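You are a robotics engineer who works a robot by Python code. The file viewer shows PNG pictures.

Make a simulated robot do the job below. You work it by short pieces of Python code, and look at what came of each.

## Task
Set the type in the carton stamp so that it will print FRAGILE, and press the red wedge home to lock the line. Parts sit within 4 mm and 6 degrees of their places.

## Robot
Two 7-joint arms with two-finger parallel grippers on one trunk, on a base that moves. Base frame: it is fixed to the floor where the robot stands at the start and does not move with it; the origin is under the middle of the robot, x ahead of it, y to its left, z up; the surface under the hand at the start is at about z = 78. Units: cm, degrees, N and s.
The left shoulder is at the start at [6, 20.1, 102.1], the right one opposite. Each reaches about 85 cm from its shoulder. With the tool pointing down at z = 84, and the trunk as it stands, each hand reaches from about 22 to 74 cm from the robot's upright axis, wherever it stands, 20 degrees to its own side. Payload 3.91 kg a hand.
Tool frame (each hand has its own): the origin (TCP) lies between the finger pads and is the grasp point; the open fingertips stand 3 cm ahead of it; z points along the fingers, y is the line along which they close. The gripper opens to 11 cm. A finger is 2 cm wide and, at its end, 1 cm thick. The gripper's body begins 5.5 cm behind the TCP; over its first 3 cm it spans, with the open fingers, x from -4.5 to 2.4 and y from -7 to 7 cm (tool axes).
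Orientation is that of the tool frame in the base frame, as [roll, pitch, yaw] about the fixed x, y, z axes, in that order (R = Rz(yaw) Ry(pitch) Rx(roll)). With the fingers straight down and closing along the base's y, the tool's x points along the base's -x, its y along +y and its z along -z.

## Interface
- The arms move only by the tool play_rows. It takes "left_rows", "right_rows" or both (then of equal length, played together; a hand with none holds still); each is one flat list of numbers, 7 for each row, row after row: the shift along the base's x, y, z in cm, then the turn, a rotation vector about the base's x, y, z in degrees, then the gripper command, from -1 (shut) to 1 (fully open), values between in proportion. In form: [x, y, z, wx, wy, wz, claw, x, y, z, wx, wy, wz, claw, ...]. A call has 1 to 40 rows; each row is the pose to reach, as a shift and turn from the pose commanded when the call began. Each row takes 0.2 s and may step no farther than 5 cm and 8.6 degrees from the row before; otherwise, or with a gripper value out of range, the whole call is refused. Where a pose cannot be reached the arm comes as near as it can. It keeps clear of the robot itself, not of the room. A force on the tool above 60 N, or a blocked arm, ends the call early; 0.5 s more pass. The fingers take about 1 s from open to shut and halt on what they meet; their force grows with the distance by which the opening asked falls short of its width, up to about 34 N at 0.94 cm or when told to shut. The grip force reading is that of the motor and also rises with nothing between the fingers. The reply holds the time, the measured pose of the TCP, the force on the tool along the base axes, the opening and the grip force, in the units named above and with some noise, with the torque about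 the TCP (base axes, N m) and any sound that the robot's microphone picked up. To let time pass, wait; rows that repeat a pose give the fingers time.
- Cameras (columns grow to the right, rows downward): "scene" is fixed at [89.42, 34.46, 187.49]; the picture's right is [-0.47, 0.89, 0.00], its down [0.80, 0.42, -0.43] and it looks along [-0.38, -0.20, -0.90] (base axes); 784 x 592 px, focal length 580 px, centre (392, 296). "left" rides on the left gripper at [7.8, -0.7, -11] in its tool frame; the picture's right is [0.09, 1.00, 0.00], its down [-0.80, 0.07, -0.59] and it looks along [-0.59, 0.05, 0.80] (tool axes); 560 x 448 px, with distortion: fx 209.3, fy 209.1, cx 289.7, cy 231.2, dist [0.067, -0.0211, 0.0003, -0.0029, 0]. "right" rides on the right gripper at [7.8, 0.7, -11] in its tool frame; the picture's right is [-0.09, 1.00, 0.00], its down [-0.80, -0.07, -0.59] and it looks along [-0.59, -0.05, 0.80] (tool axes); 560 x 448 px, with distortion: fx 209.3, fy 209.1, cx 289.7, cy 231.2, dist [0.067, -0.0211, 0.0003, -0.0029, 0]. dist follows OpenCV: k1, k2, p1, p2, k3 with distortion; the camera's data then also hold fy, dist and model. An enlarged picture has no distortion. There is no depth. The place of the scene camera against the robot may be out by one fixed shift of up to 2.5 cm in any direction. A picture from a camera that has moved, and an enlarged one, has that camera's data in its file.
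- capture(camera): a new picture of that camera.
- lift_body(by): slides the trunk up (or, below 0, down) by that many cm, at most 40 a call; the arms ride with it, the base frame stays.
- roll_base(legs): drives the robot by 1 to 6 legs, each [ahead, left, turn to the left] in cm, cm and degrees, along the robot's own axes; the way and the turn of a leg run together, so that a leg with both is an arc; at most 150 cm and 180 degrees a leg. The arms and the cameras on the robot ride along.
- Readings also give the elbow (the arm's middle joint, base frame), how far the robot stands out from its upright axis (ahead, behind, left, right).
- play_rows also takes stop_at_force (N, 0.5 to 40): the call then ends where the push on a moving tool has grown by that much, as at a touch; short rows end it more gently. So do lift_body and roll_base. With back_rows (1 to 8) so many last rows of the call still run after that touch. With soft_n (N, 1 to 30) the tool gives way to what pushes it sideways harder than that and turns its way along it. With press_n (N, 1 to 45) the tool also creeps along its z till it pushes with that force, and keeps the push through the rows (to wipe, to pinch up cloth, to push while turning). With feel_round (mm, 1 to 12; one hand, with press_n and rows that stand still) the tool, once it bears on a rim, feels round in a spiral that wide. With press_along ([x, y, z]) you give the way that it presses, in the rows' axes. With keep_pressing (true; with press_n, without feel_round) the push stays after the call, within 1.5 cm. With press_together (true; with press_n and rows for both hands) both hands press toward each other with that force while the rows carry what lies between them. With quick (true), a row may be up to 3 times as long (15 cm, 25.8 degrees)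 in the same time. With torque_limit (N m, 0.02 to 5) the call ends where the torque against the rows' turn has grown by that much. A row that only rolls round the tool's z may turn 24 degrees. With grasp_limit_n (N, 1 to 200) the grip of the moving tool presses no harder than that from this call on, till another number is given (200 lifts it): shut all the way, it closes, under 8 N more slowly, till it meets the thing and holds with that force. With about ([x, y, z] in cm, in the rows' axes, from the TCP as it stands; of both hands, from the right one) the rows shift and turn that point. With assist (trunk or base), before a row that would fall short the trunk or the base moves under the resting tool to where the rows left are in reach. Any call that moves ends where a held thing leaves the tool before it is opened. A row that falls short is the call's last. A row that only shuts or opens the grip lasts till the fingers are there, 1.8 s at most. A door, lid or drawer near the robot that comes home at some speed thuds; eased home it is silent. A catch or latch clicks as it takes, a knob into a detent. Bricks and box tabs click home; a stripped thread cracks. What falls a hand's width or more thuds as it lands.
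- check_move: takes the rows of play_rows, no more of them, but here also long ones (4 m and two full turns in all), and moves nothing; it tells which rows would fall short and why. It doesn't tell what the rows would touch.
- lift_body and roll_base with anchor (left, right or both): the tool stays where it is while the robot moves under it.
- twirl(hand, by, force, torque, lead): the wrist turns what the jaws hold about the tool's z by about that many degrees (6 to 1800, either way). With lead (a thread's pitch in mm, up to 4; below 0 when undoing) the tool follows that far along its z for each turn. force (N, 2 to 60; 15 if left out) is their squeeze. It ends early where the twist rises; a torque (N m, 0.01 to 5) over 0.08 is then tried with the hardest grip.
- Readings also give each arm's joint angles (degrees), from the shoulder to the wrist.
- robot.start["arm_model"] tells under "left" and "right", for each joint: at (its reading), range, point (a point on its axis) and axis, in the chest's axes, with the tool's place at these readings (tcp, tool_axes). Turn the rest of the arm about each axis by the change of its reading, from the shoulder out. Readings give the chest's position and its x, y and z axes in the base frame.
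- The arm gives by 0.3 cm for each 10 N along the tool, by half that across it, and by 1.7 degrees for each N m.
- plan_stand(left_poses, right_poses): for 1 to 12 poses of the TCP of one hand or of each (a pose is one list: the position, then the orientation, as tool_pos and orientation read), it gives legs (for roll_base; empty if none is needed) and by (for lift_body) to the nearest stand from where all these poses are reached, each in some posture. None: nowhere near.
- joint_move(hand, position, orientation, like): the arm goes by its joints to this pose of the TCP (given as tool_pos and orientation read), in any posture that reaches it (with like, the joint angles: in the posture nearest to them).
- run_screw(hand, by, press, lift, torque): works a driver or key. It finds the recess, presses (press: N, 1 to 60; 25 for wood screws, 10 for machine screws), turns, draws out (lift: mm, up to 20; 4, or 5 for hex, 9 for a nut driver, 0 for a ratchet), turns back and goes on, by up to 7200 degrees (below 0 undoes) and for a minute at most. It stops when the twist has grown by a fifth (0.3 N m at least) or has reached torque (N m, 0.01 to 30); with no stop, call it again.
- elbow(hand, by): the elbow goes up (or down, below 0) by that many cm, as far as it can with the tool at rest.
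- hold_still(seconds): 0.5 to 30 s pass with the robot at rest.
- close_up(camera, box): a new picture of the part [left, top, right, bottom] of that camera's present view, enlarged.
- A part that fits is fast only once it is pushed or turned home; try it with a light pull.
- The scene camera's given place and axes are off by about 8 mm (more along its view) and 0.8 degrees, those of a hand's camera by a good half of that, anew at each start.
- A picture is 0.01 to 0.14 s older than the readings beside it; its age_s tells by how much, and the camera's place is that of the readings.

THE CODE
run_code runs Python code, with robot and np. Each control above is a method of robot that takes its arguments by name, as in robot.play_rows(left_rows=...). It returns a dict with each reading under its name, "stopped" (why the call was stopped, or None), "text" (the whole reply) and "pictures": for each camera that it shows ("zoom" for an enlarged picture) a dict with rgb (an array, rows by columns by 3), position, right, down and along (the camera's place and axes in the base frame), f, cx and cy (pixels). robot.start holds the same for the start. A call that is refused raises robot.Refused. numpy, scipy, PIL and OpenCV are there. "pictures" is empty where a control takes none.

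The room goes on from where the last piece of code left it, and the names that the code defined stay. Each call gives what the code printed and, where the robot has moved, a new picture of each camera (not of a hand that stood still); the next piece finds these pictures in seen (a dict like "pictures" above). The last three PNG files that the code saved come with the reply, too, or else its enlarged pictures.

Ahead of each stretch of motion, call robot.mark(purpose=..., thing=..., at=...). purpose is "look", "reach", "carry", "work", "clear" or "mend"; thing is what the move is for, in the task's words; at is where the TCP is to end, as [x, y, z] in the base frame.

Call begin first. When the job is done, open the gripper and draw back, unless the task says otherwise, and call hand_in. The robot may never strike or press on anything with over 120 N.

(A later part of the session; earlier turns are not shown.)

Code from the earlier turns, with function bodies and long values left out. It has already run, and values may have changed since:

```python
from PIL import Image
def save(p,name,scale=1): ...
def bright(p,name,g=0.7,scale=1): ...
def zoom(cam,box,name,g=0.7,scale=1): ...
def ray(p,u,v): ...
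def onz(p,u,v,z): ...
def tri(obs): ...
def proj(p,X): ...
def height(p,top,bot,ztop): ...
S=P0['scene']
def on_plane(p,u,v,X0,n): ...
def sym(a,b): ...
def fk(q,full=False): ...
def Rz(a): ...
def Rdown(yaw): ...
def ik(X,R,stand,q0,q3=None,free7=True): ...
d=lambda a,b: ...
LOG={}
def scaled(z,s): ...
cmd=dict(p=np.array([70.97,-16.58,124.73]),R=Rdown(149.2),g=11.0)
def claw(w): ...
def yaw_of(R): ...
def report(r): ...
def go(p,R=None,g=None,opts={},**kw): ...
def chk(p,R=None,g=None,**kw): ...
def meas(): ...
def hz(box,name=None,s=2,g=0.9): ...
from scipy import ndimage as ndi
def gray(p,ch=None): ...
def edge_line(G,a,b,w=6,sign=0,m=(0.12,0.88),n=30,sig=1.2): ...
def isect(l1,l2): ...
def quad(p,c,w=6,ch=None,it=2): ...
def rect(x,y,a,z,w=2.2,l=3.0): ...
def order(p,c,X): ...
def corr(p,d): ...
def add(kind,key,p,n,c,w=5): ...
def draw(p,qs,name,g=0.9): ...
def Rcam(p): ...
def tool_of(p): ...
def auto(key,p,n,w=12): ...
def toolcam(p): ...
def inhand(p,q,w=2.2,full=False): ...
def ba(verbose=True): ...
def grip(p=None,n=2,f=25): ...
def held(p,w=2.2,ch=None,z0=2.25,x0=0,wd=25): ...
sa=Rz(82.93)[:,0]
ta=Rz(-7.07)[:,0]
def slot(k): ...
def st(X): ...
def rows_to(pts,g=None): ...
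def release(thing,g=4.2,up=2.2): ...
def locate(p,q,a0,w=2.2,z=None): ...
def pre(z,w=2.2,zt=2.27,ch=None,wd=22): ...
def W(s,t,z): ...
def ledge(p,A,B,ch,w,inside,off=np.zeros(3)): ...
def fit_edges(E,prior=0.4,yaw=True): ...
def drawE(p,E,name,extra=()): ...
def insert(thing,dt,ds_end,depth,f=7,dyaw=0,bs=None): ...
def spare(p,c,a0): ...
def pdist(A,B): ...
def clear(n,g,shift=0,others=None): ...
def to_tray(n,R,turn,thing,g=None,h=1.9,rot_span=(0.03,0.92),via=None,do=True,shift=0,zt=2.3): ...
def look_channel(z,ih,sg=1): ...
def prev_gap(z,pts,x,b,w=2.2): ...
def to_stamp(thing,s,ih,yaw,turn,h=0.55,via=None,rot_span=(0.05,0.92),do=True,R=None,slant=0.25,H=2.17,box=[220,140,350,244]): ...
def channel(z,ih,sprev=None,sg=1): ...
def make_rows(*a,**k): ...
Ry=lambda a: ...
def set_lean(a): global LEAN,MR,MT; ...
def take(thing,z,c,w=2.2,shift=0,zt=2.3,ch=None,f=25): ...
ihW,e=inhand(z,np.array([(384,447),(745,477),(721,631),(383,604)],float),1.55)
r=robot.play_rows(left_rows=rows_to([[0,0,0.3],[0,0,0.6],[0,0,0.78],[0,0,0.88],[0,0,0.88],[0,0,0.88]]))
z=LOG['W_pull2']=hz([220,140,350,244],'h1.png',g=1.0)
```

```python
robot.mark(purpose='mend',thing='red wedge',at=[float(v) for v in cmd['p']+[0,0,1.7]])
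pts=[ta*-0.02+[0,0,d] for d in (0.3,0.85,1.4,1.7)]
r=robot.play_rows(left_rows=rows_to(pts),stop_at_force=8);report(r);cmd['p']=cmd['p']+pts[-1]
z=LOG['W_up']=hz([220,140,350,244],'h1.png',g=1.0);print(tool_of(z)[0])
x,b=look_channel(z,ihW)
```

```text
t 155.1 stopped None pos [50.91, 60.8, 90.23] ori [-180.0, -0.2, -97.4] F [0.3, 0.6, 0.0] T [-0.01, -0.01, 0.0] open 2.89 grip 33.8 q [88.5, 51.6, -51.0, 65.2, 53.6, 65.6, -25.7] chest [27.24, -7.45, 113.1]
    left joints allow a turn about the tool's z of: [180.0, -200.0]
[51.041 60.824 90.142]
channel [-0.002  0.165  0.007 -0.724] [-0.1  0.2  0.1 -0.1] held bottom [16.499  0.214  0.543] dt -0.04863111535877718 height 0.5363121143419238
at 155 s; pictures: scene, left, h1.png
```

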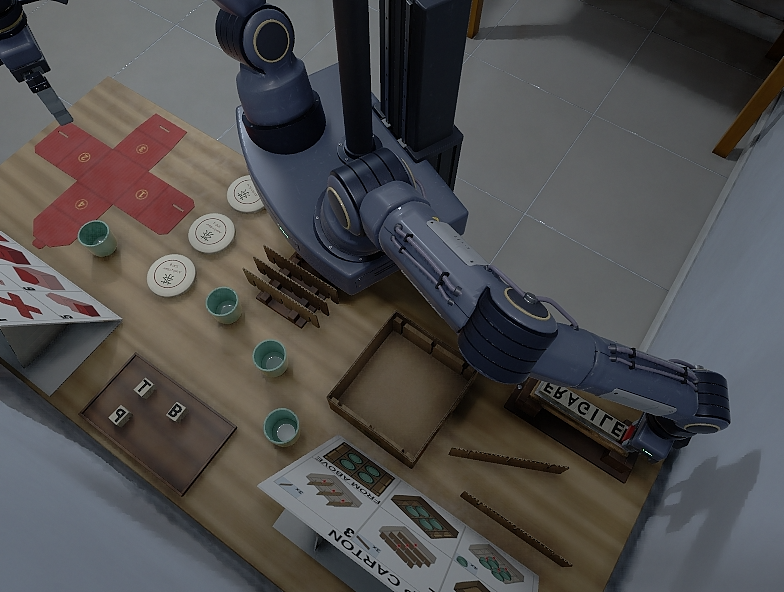

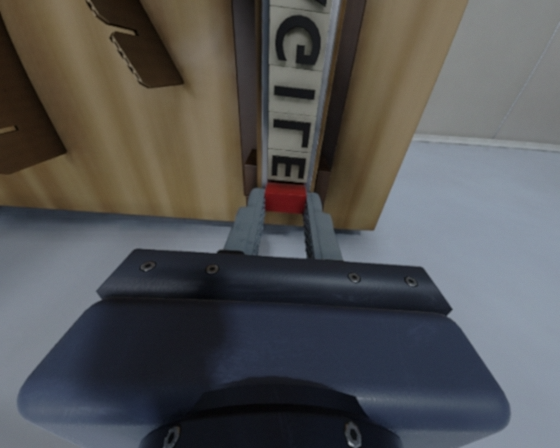

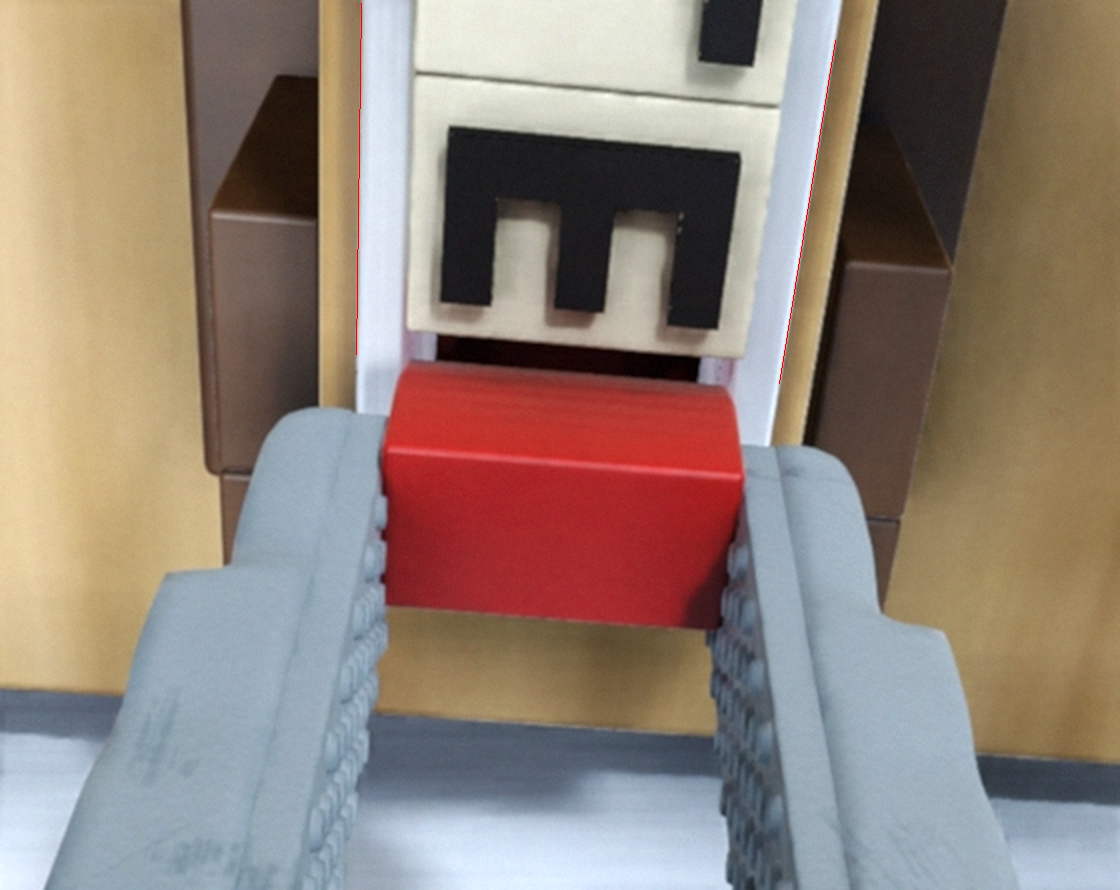

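```python
g=prev_gap(z,[(407,329),(744,357)],x,b,1.55)
fr=[0.06,0.22,0.42,0.62,0.8,0.93,1.0];bs=[0.4,0.8,1,1,1,1,1];dep=b[2]-x[2]+1.15
pts=[ta*-0.05+sa*-(g-0.27)*bb+[0,0,-a*dep] for a,bb in zip(fr,bs)]
tg=cmd['p']+pts[-1]
robot.mark(purpose='mend',thing='red wedge',at=[float(v) for v in tg])
r=robot.play_rows(left_rows=rows_to(pts),stop_at_force=10);report(r);cmd['p']=tg
z=hz([220,140,350,244],'h1.png',g=1.0);x,b=look_channel(z,ihW)
if b[2]-x[2]<-0.85:
    robot.mark(purpose='work',thing='red wedge',at=[float(v) for v in tg])
    r=robot.play_rows(left_rows=rows_to([[0,0,0]]*10),press_n=32);report(r)
    z=LOG['W_press2']=hz([220,140,350,244],'h1.png',g=1.0);print(tool_of(z)[0]);x,b=look_channel(z,ihW)
```

```text
prev far edge [array([15.311,  1.667,  1.207]), array([15.333, -1.335,  1.207])] gap 0.40199999999999925
t 156.8 stopped None pos [50.92, 60.85, 88.76] ori [-180.0, -0.2, -97.4] F [0.5, 0.5, 2.2] T [-0.01, 0.01, -0.04] open 2.89 grip 34.2 q [88.9, 53.0, -50.0, 65.1, 54.3, 64.1, -26.0] chest [27.23, -7.47, 113.1]
    left joints allow a turn about the tool's z of: [180.0, -200.0]
channel [-0.001  0.073  0.038 -0.494] [-0.2  0.2  0.1 -0.1] held bottom [16.55   0.087 -0.942] dt -0.014123665952245956 height -0.9804624014822725
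t 158.9 stopped None pos [50.86, 60.87, 88.58] ori [-179.9, 0.3, -97.4] F [2.5, -0.4, 31.9] T [-0.21, -0.11, 0.06] open 2.89 grip 33.9 q [89.4, 53.5, -49.7, 64.4, 54.5, 63.9, -25.9] chest [27.31, -7.68, 112.97]
    left_mean force: [2.36, -0.04, 26.61]
    left joints allow a turn about the tool's z of: [180.0, -200.0]
    heard: snap
[50.943 60.763 88.592]
channel [-0.001  0.119  0.088 -0.478] [-0.1  0.1 -0.  -0. ] held bottom [16.445  0.131 -1.009] dt -0.012202223272605187 height -1.0965621481540333
at 159 s; pictures: scene, left, h1.png
```

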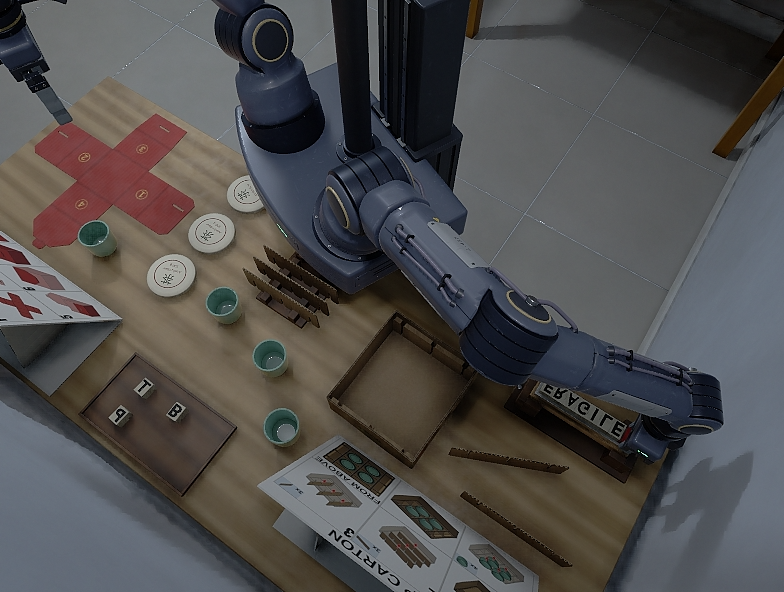

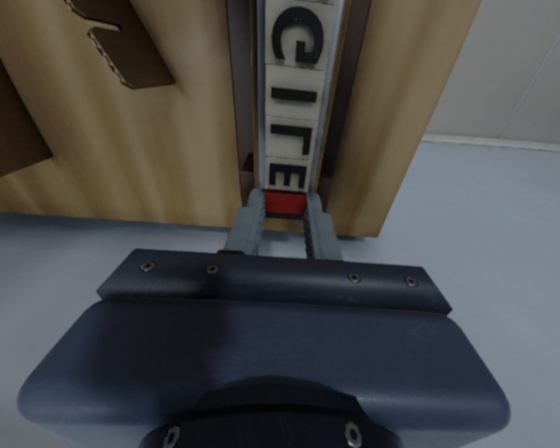

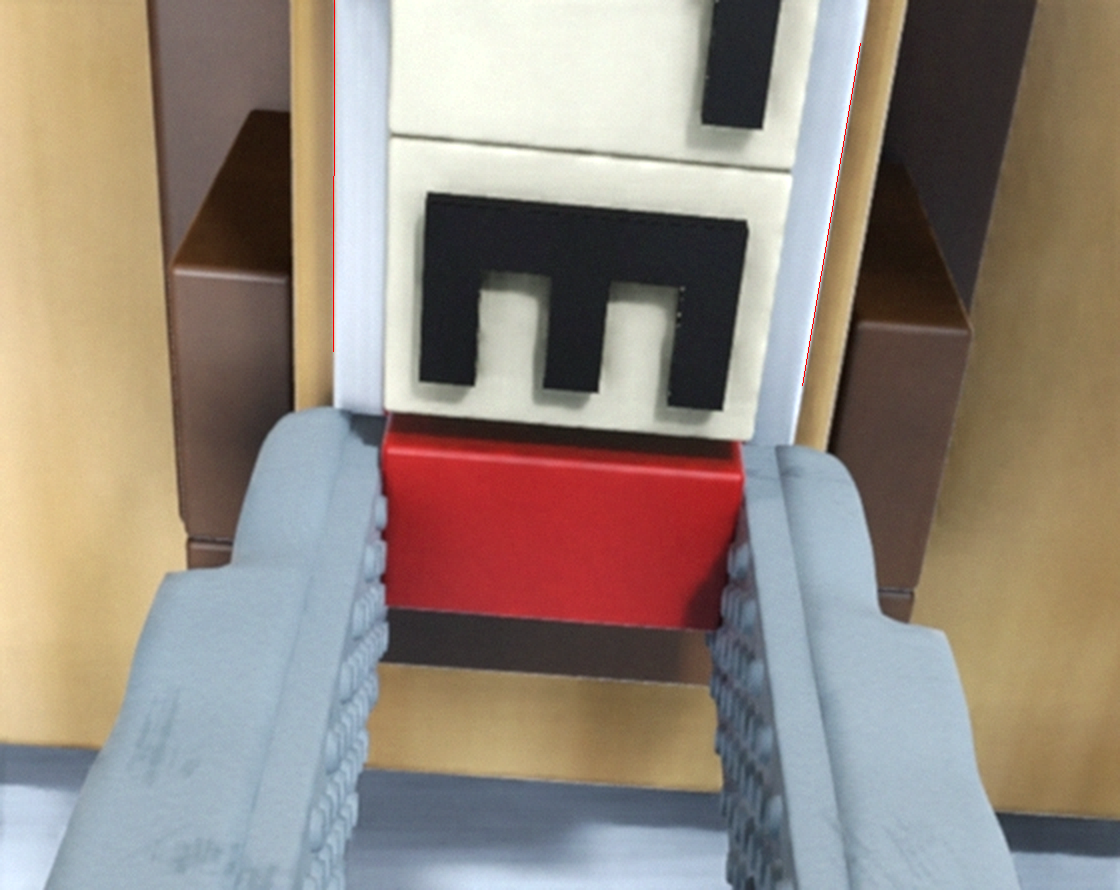

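```python
cmd['p']=cmd['p']+[0,0,-1.3]
robot.mark(purpose='work',thing='red wedge',at=[50.9,60.8,88.9])
pts=[[0,0,d] for d in (0.3,0.7,1.05,1.3,1.45,1.58,1.68,1.68,1.68,1.68)]
r=robot.play_rows(left_rows=rows_to(pts));report(r);cmd['p']=cmd['p']+pts[-1]
z=LOG['W_pull3']=hz([220,140,350,244],'h1.png',g=1.0);print(tool_of(z)[0])
x,b=look_channel(z,ihW)
```

```text
t 161.0 stopped None pos [50.83, 60.87, 88.59] ori [-180.0, 0.1, -97.3] F [0.4, 3.8, -1.2] T [0.13, -0.11, 0.06] open 2.89 grip 34.3 q [89.1, 52.8, -49.6, 65.4, 54.2, 63.5, -26.1] chest [27.37, -7.34, 113.09]
    left_mean force: [0.43, 3.3, -1.14]
    left joints allow a turn about the tool's z of: [180.0, -200.0]
[50.964 60.876 88.526]
channel [-0.001  0.122  0.022 -0.367] [-0.1  0.1  0.1 -0.1] held bottom [16.555  0.133 -1.075] dt -0.011443662389368545 height -1.096528770619168
at 161 s; pictures: scene, h1.png
```

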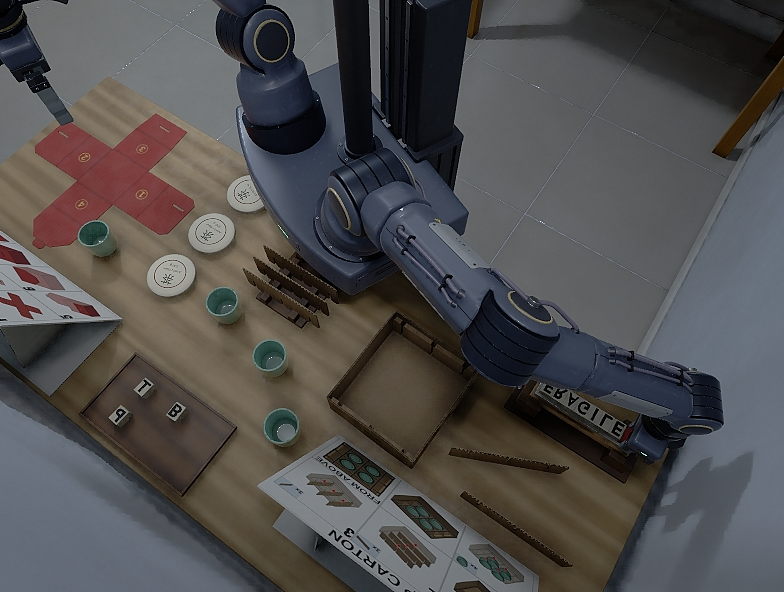

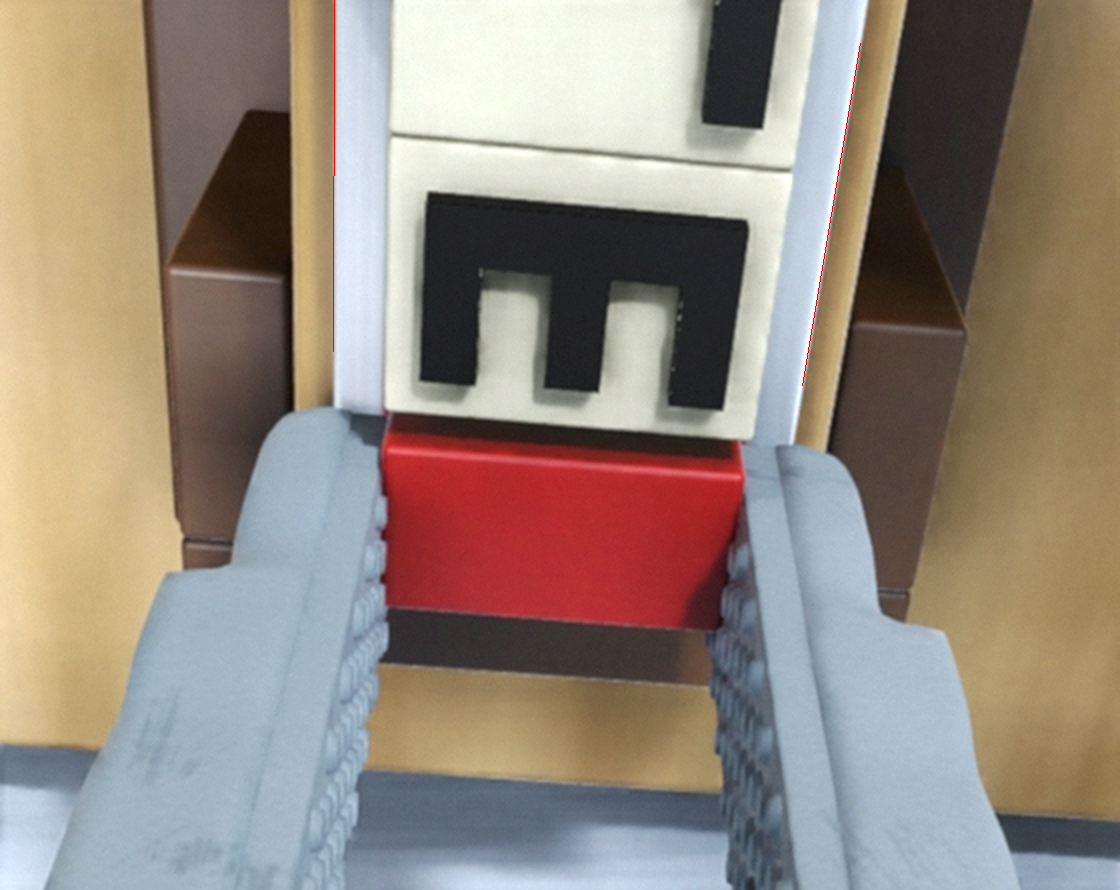

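```python
pts=[[0,0,d] for d in (0.1,0.2,0.2,0.2,0.2)]
r=robot.play_rows(left_rows=rows_to(pts));report(r);cmd['p']=cmd['p']+pts[-1]
z=LOG['W_pull4']=hz([220,140,350,244],'h1.png',g=1.0);print(tool_of(z)[0])
x,b=look_channel(z,ihW)
```

```text
t 162.1 stopped None pos [50.92, 60.92, 88.76] ori [180.0, 0.3, -97.4] F [-0.5, 1.2, -3.7] T [0.32, -0.02, -0.03] open 2.89 grip 33.6 q [88.8, 52.6, -49.7, 65.7, 54.1, 63.3, -26.2] chest [27.37, -7.35, 113.09]
    left_mean force: [0.1, 1.85, -3.15]
    left joints allow a turn about the tool's z of: [180.0, -200.0]
[51.072 60.818 88.766]
channel [-0.002  0.222  0.238 -0.506] [-0.2  0.3  0.2 -0.2] held bottom [16.519  0.242 -0.835] dt -0.02007102605541386 height -1.0728108738153854
at 162 s; pictures: scene, h1.png
```

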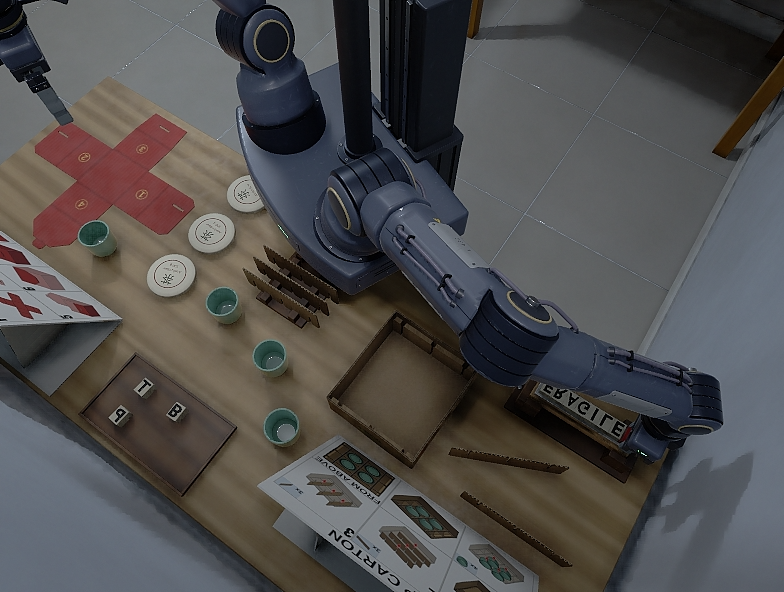

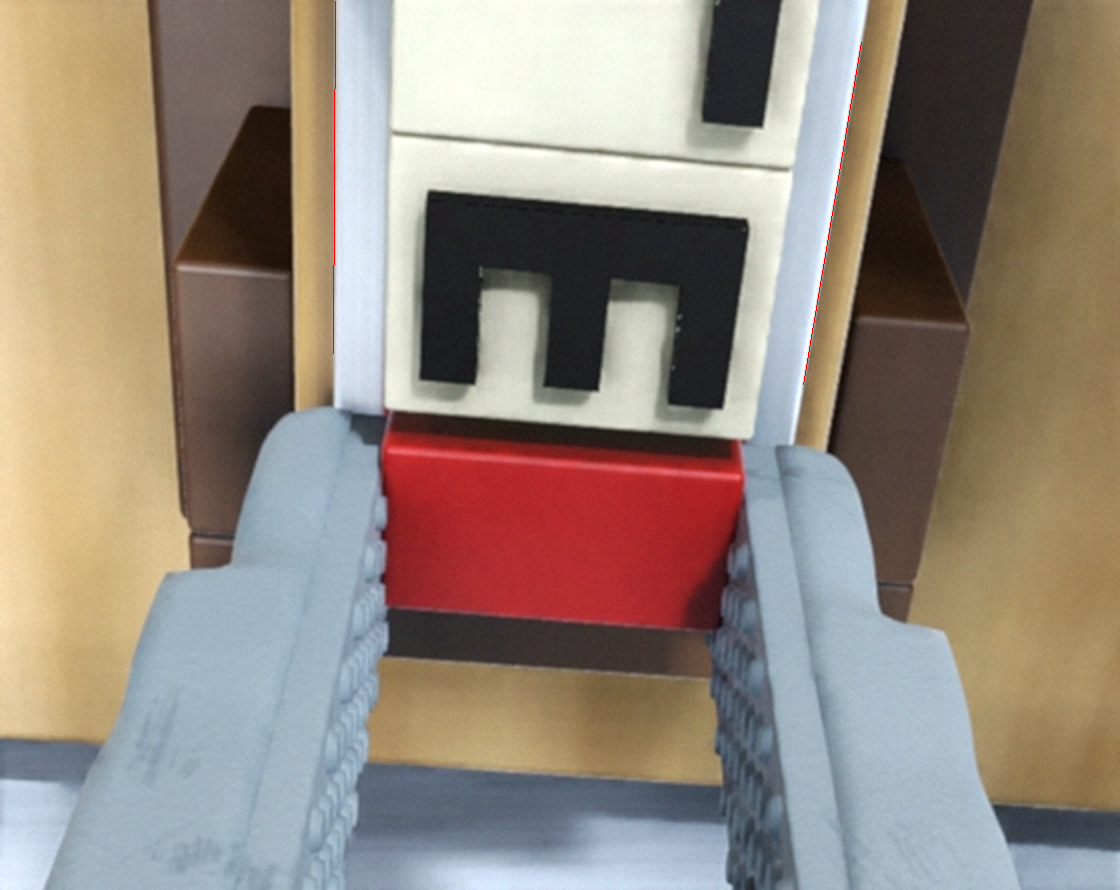

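```python
robot.mark(purpose='work',thing='red wedge',at=[50.9,60.85,88.6])
r=robot.play_rows(left_rows=rows_to([[0,0,-0.15],[0,0,-0.3],[0,0,-0.38]]));report(r)
cmd['p']=np.array([50.92,60.65,88.35])
r=release('red wedge',g=5.0)
tg=[58,28,106]
robot.mark(purpose='clear',thing='carton stamp',at=tg)
r=go(tg,Rdown(-115),11,via=[[51.5,58,101]],rot_span=(0.2,1),g_span=(0.15,0.8))
zz=zoom('scene',[520,365,650,463],'h3.png')
zf=zoom('scene',[595,408,655,453],'h2.png')
```

```text
t 163.0 stopped None pos [50.95, 60.87, 88.58] ori [180.0, -0.1, -97.4] F [-1.1, 1.7, 2.4] T [0.11, -0.12, -0.01] open 2.89 grip 34.0 q [89.2, 53.0, -49.5, 65.1, 54.0, 63.7, -26.0] chest [27.44, -7.35, 113.06]
    left joints allow a turn about the tool's z of: [180.0, -200.0]
t 164.6 stopped None pos [50.81, 60.84, 90.68] ori [-179.9, -0.1, -97.4] F [0.0, 0.6, -0.5] T [-0.02, -0.02, -0.04] open 5.02 grip 0.0 q [88.8, 50.6, -50.2, 65.7, 52.6, 65.3, -25.7] chest [27.45, -7.34, 113.05]
    left joints allow a turn about the tool's z of: [180.0, -200.0]
t 168.0 stopped None pos [57.93, 28.05, 106.03] ori [179.5, -0.1, -114.9] F [-0.1, -0.3, 0.1] T [-0.02, 0.02, 0.02] open 11.02 grip 0.1 q [36.7, -20.7, -35.6, 126.4, -22.7, 53.3, 34.3] chest [27.2, -7.59, 113.07]
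    left joints allow a turn about the tool's z of: [260.0, -160.0]
at 168 s; pictures: scene, left, h3.png, h2.png
```

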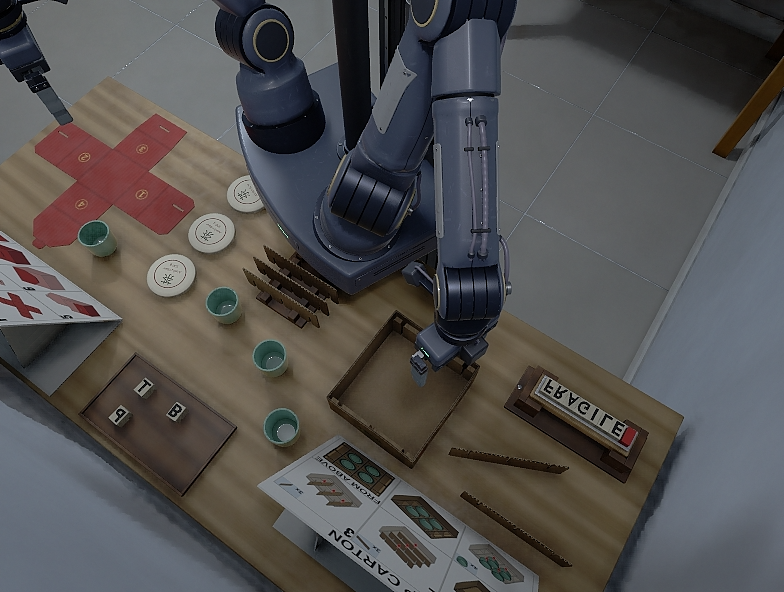

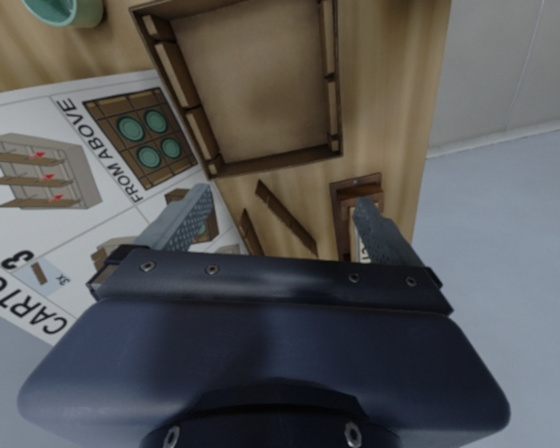

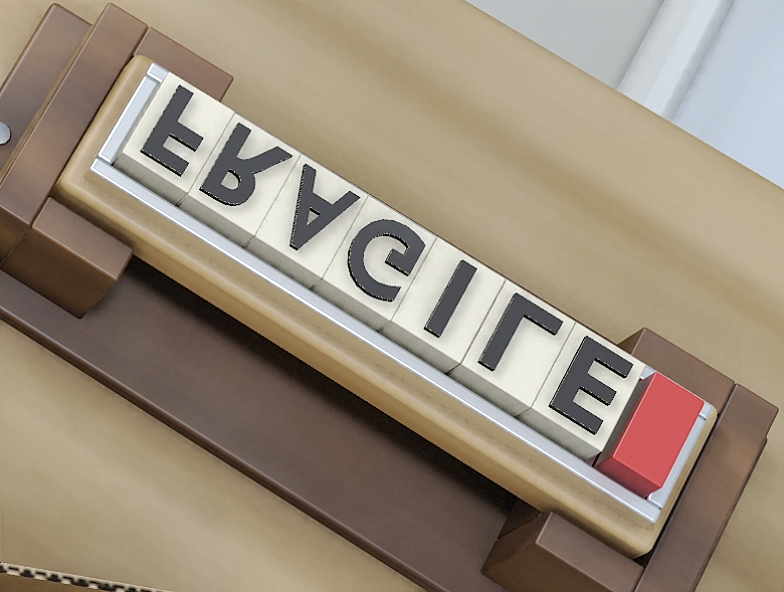

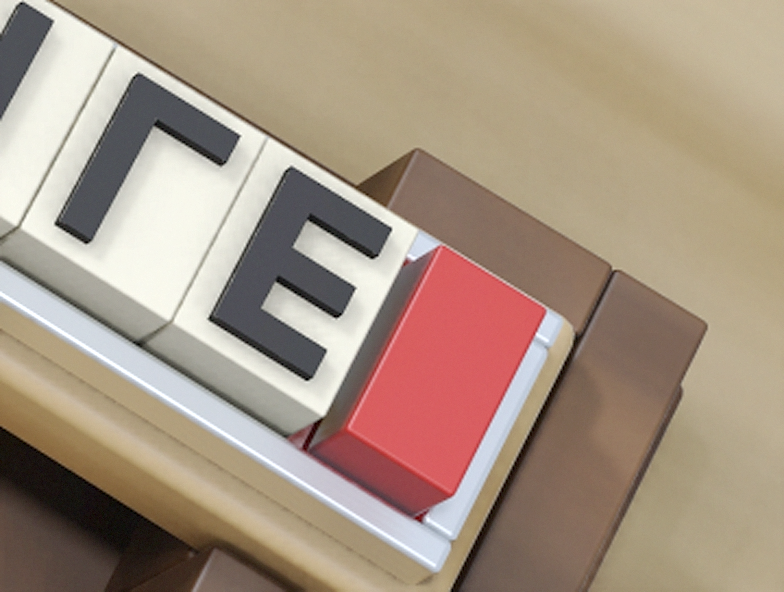

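```python
im=Image.open('h3.png').rotate(31,Image.BICUBIC,expand=True).transpose(Image.FLIP_TOP_BOTTOM);w,h=im.size;im.crop((60,h//2-130,w-60,h//2+170)).save('print.png')
now=robot.capture(camera='scene')['pictures']['scene']
d=np.abs(ndi.gaussian_filter(np.asarray(now['rgb']).astype(float)-np.asarray(S['rgb']).astype(float),(0.7,0.7,0))).max(2)
Image.fromarray(np.clip(d*5,0,255).astype(np.uint8)).save('diff.png')
```

```text
at 168 s; pictures: print.png, diff.png
```

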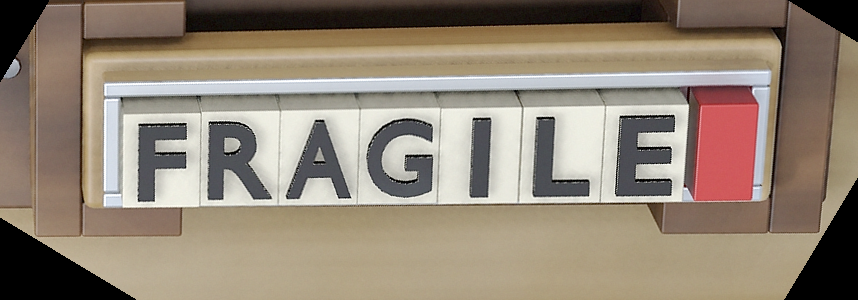

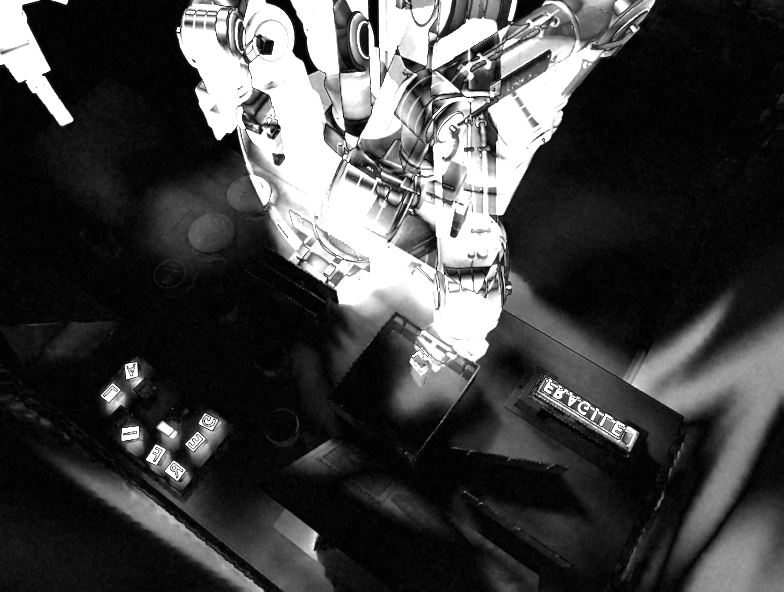

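Request:
hand_in()

```text
Handed in.
```

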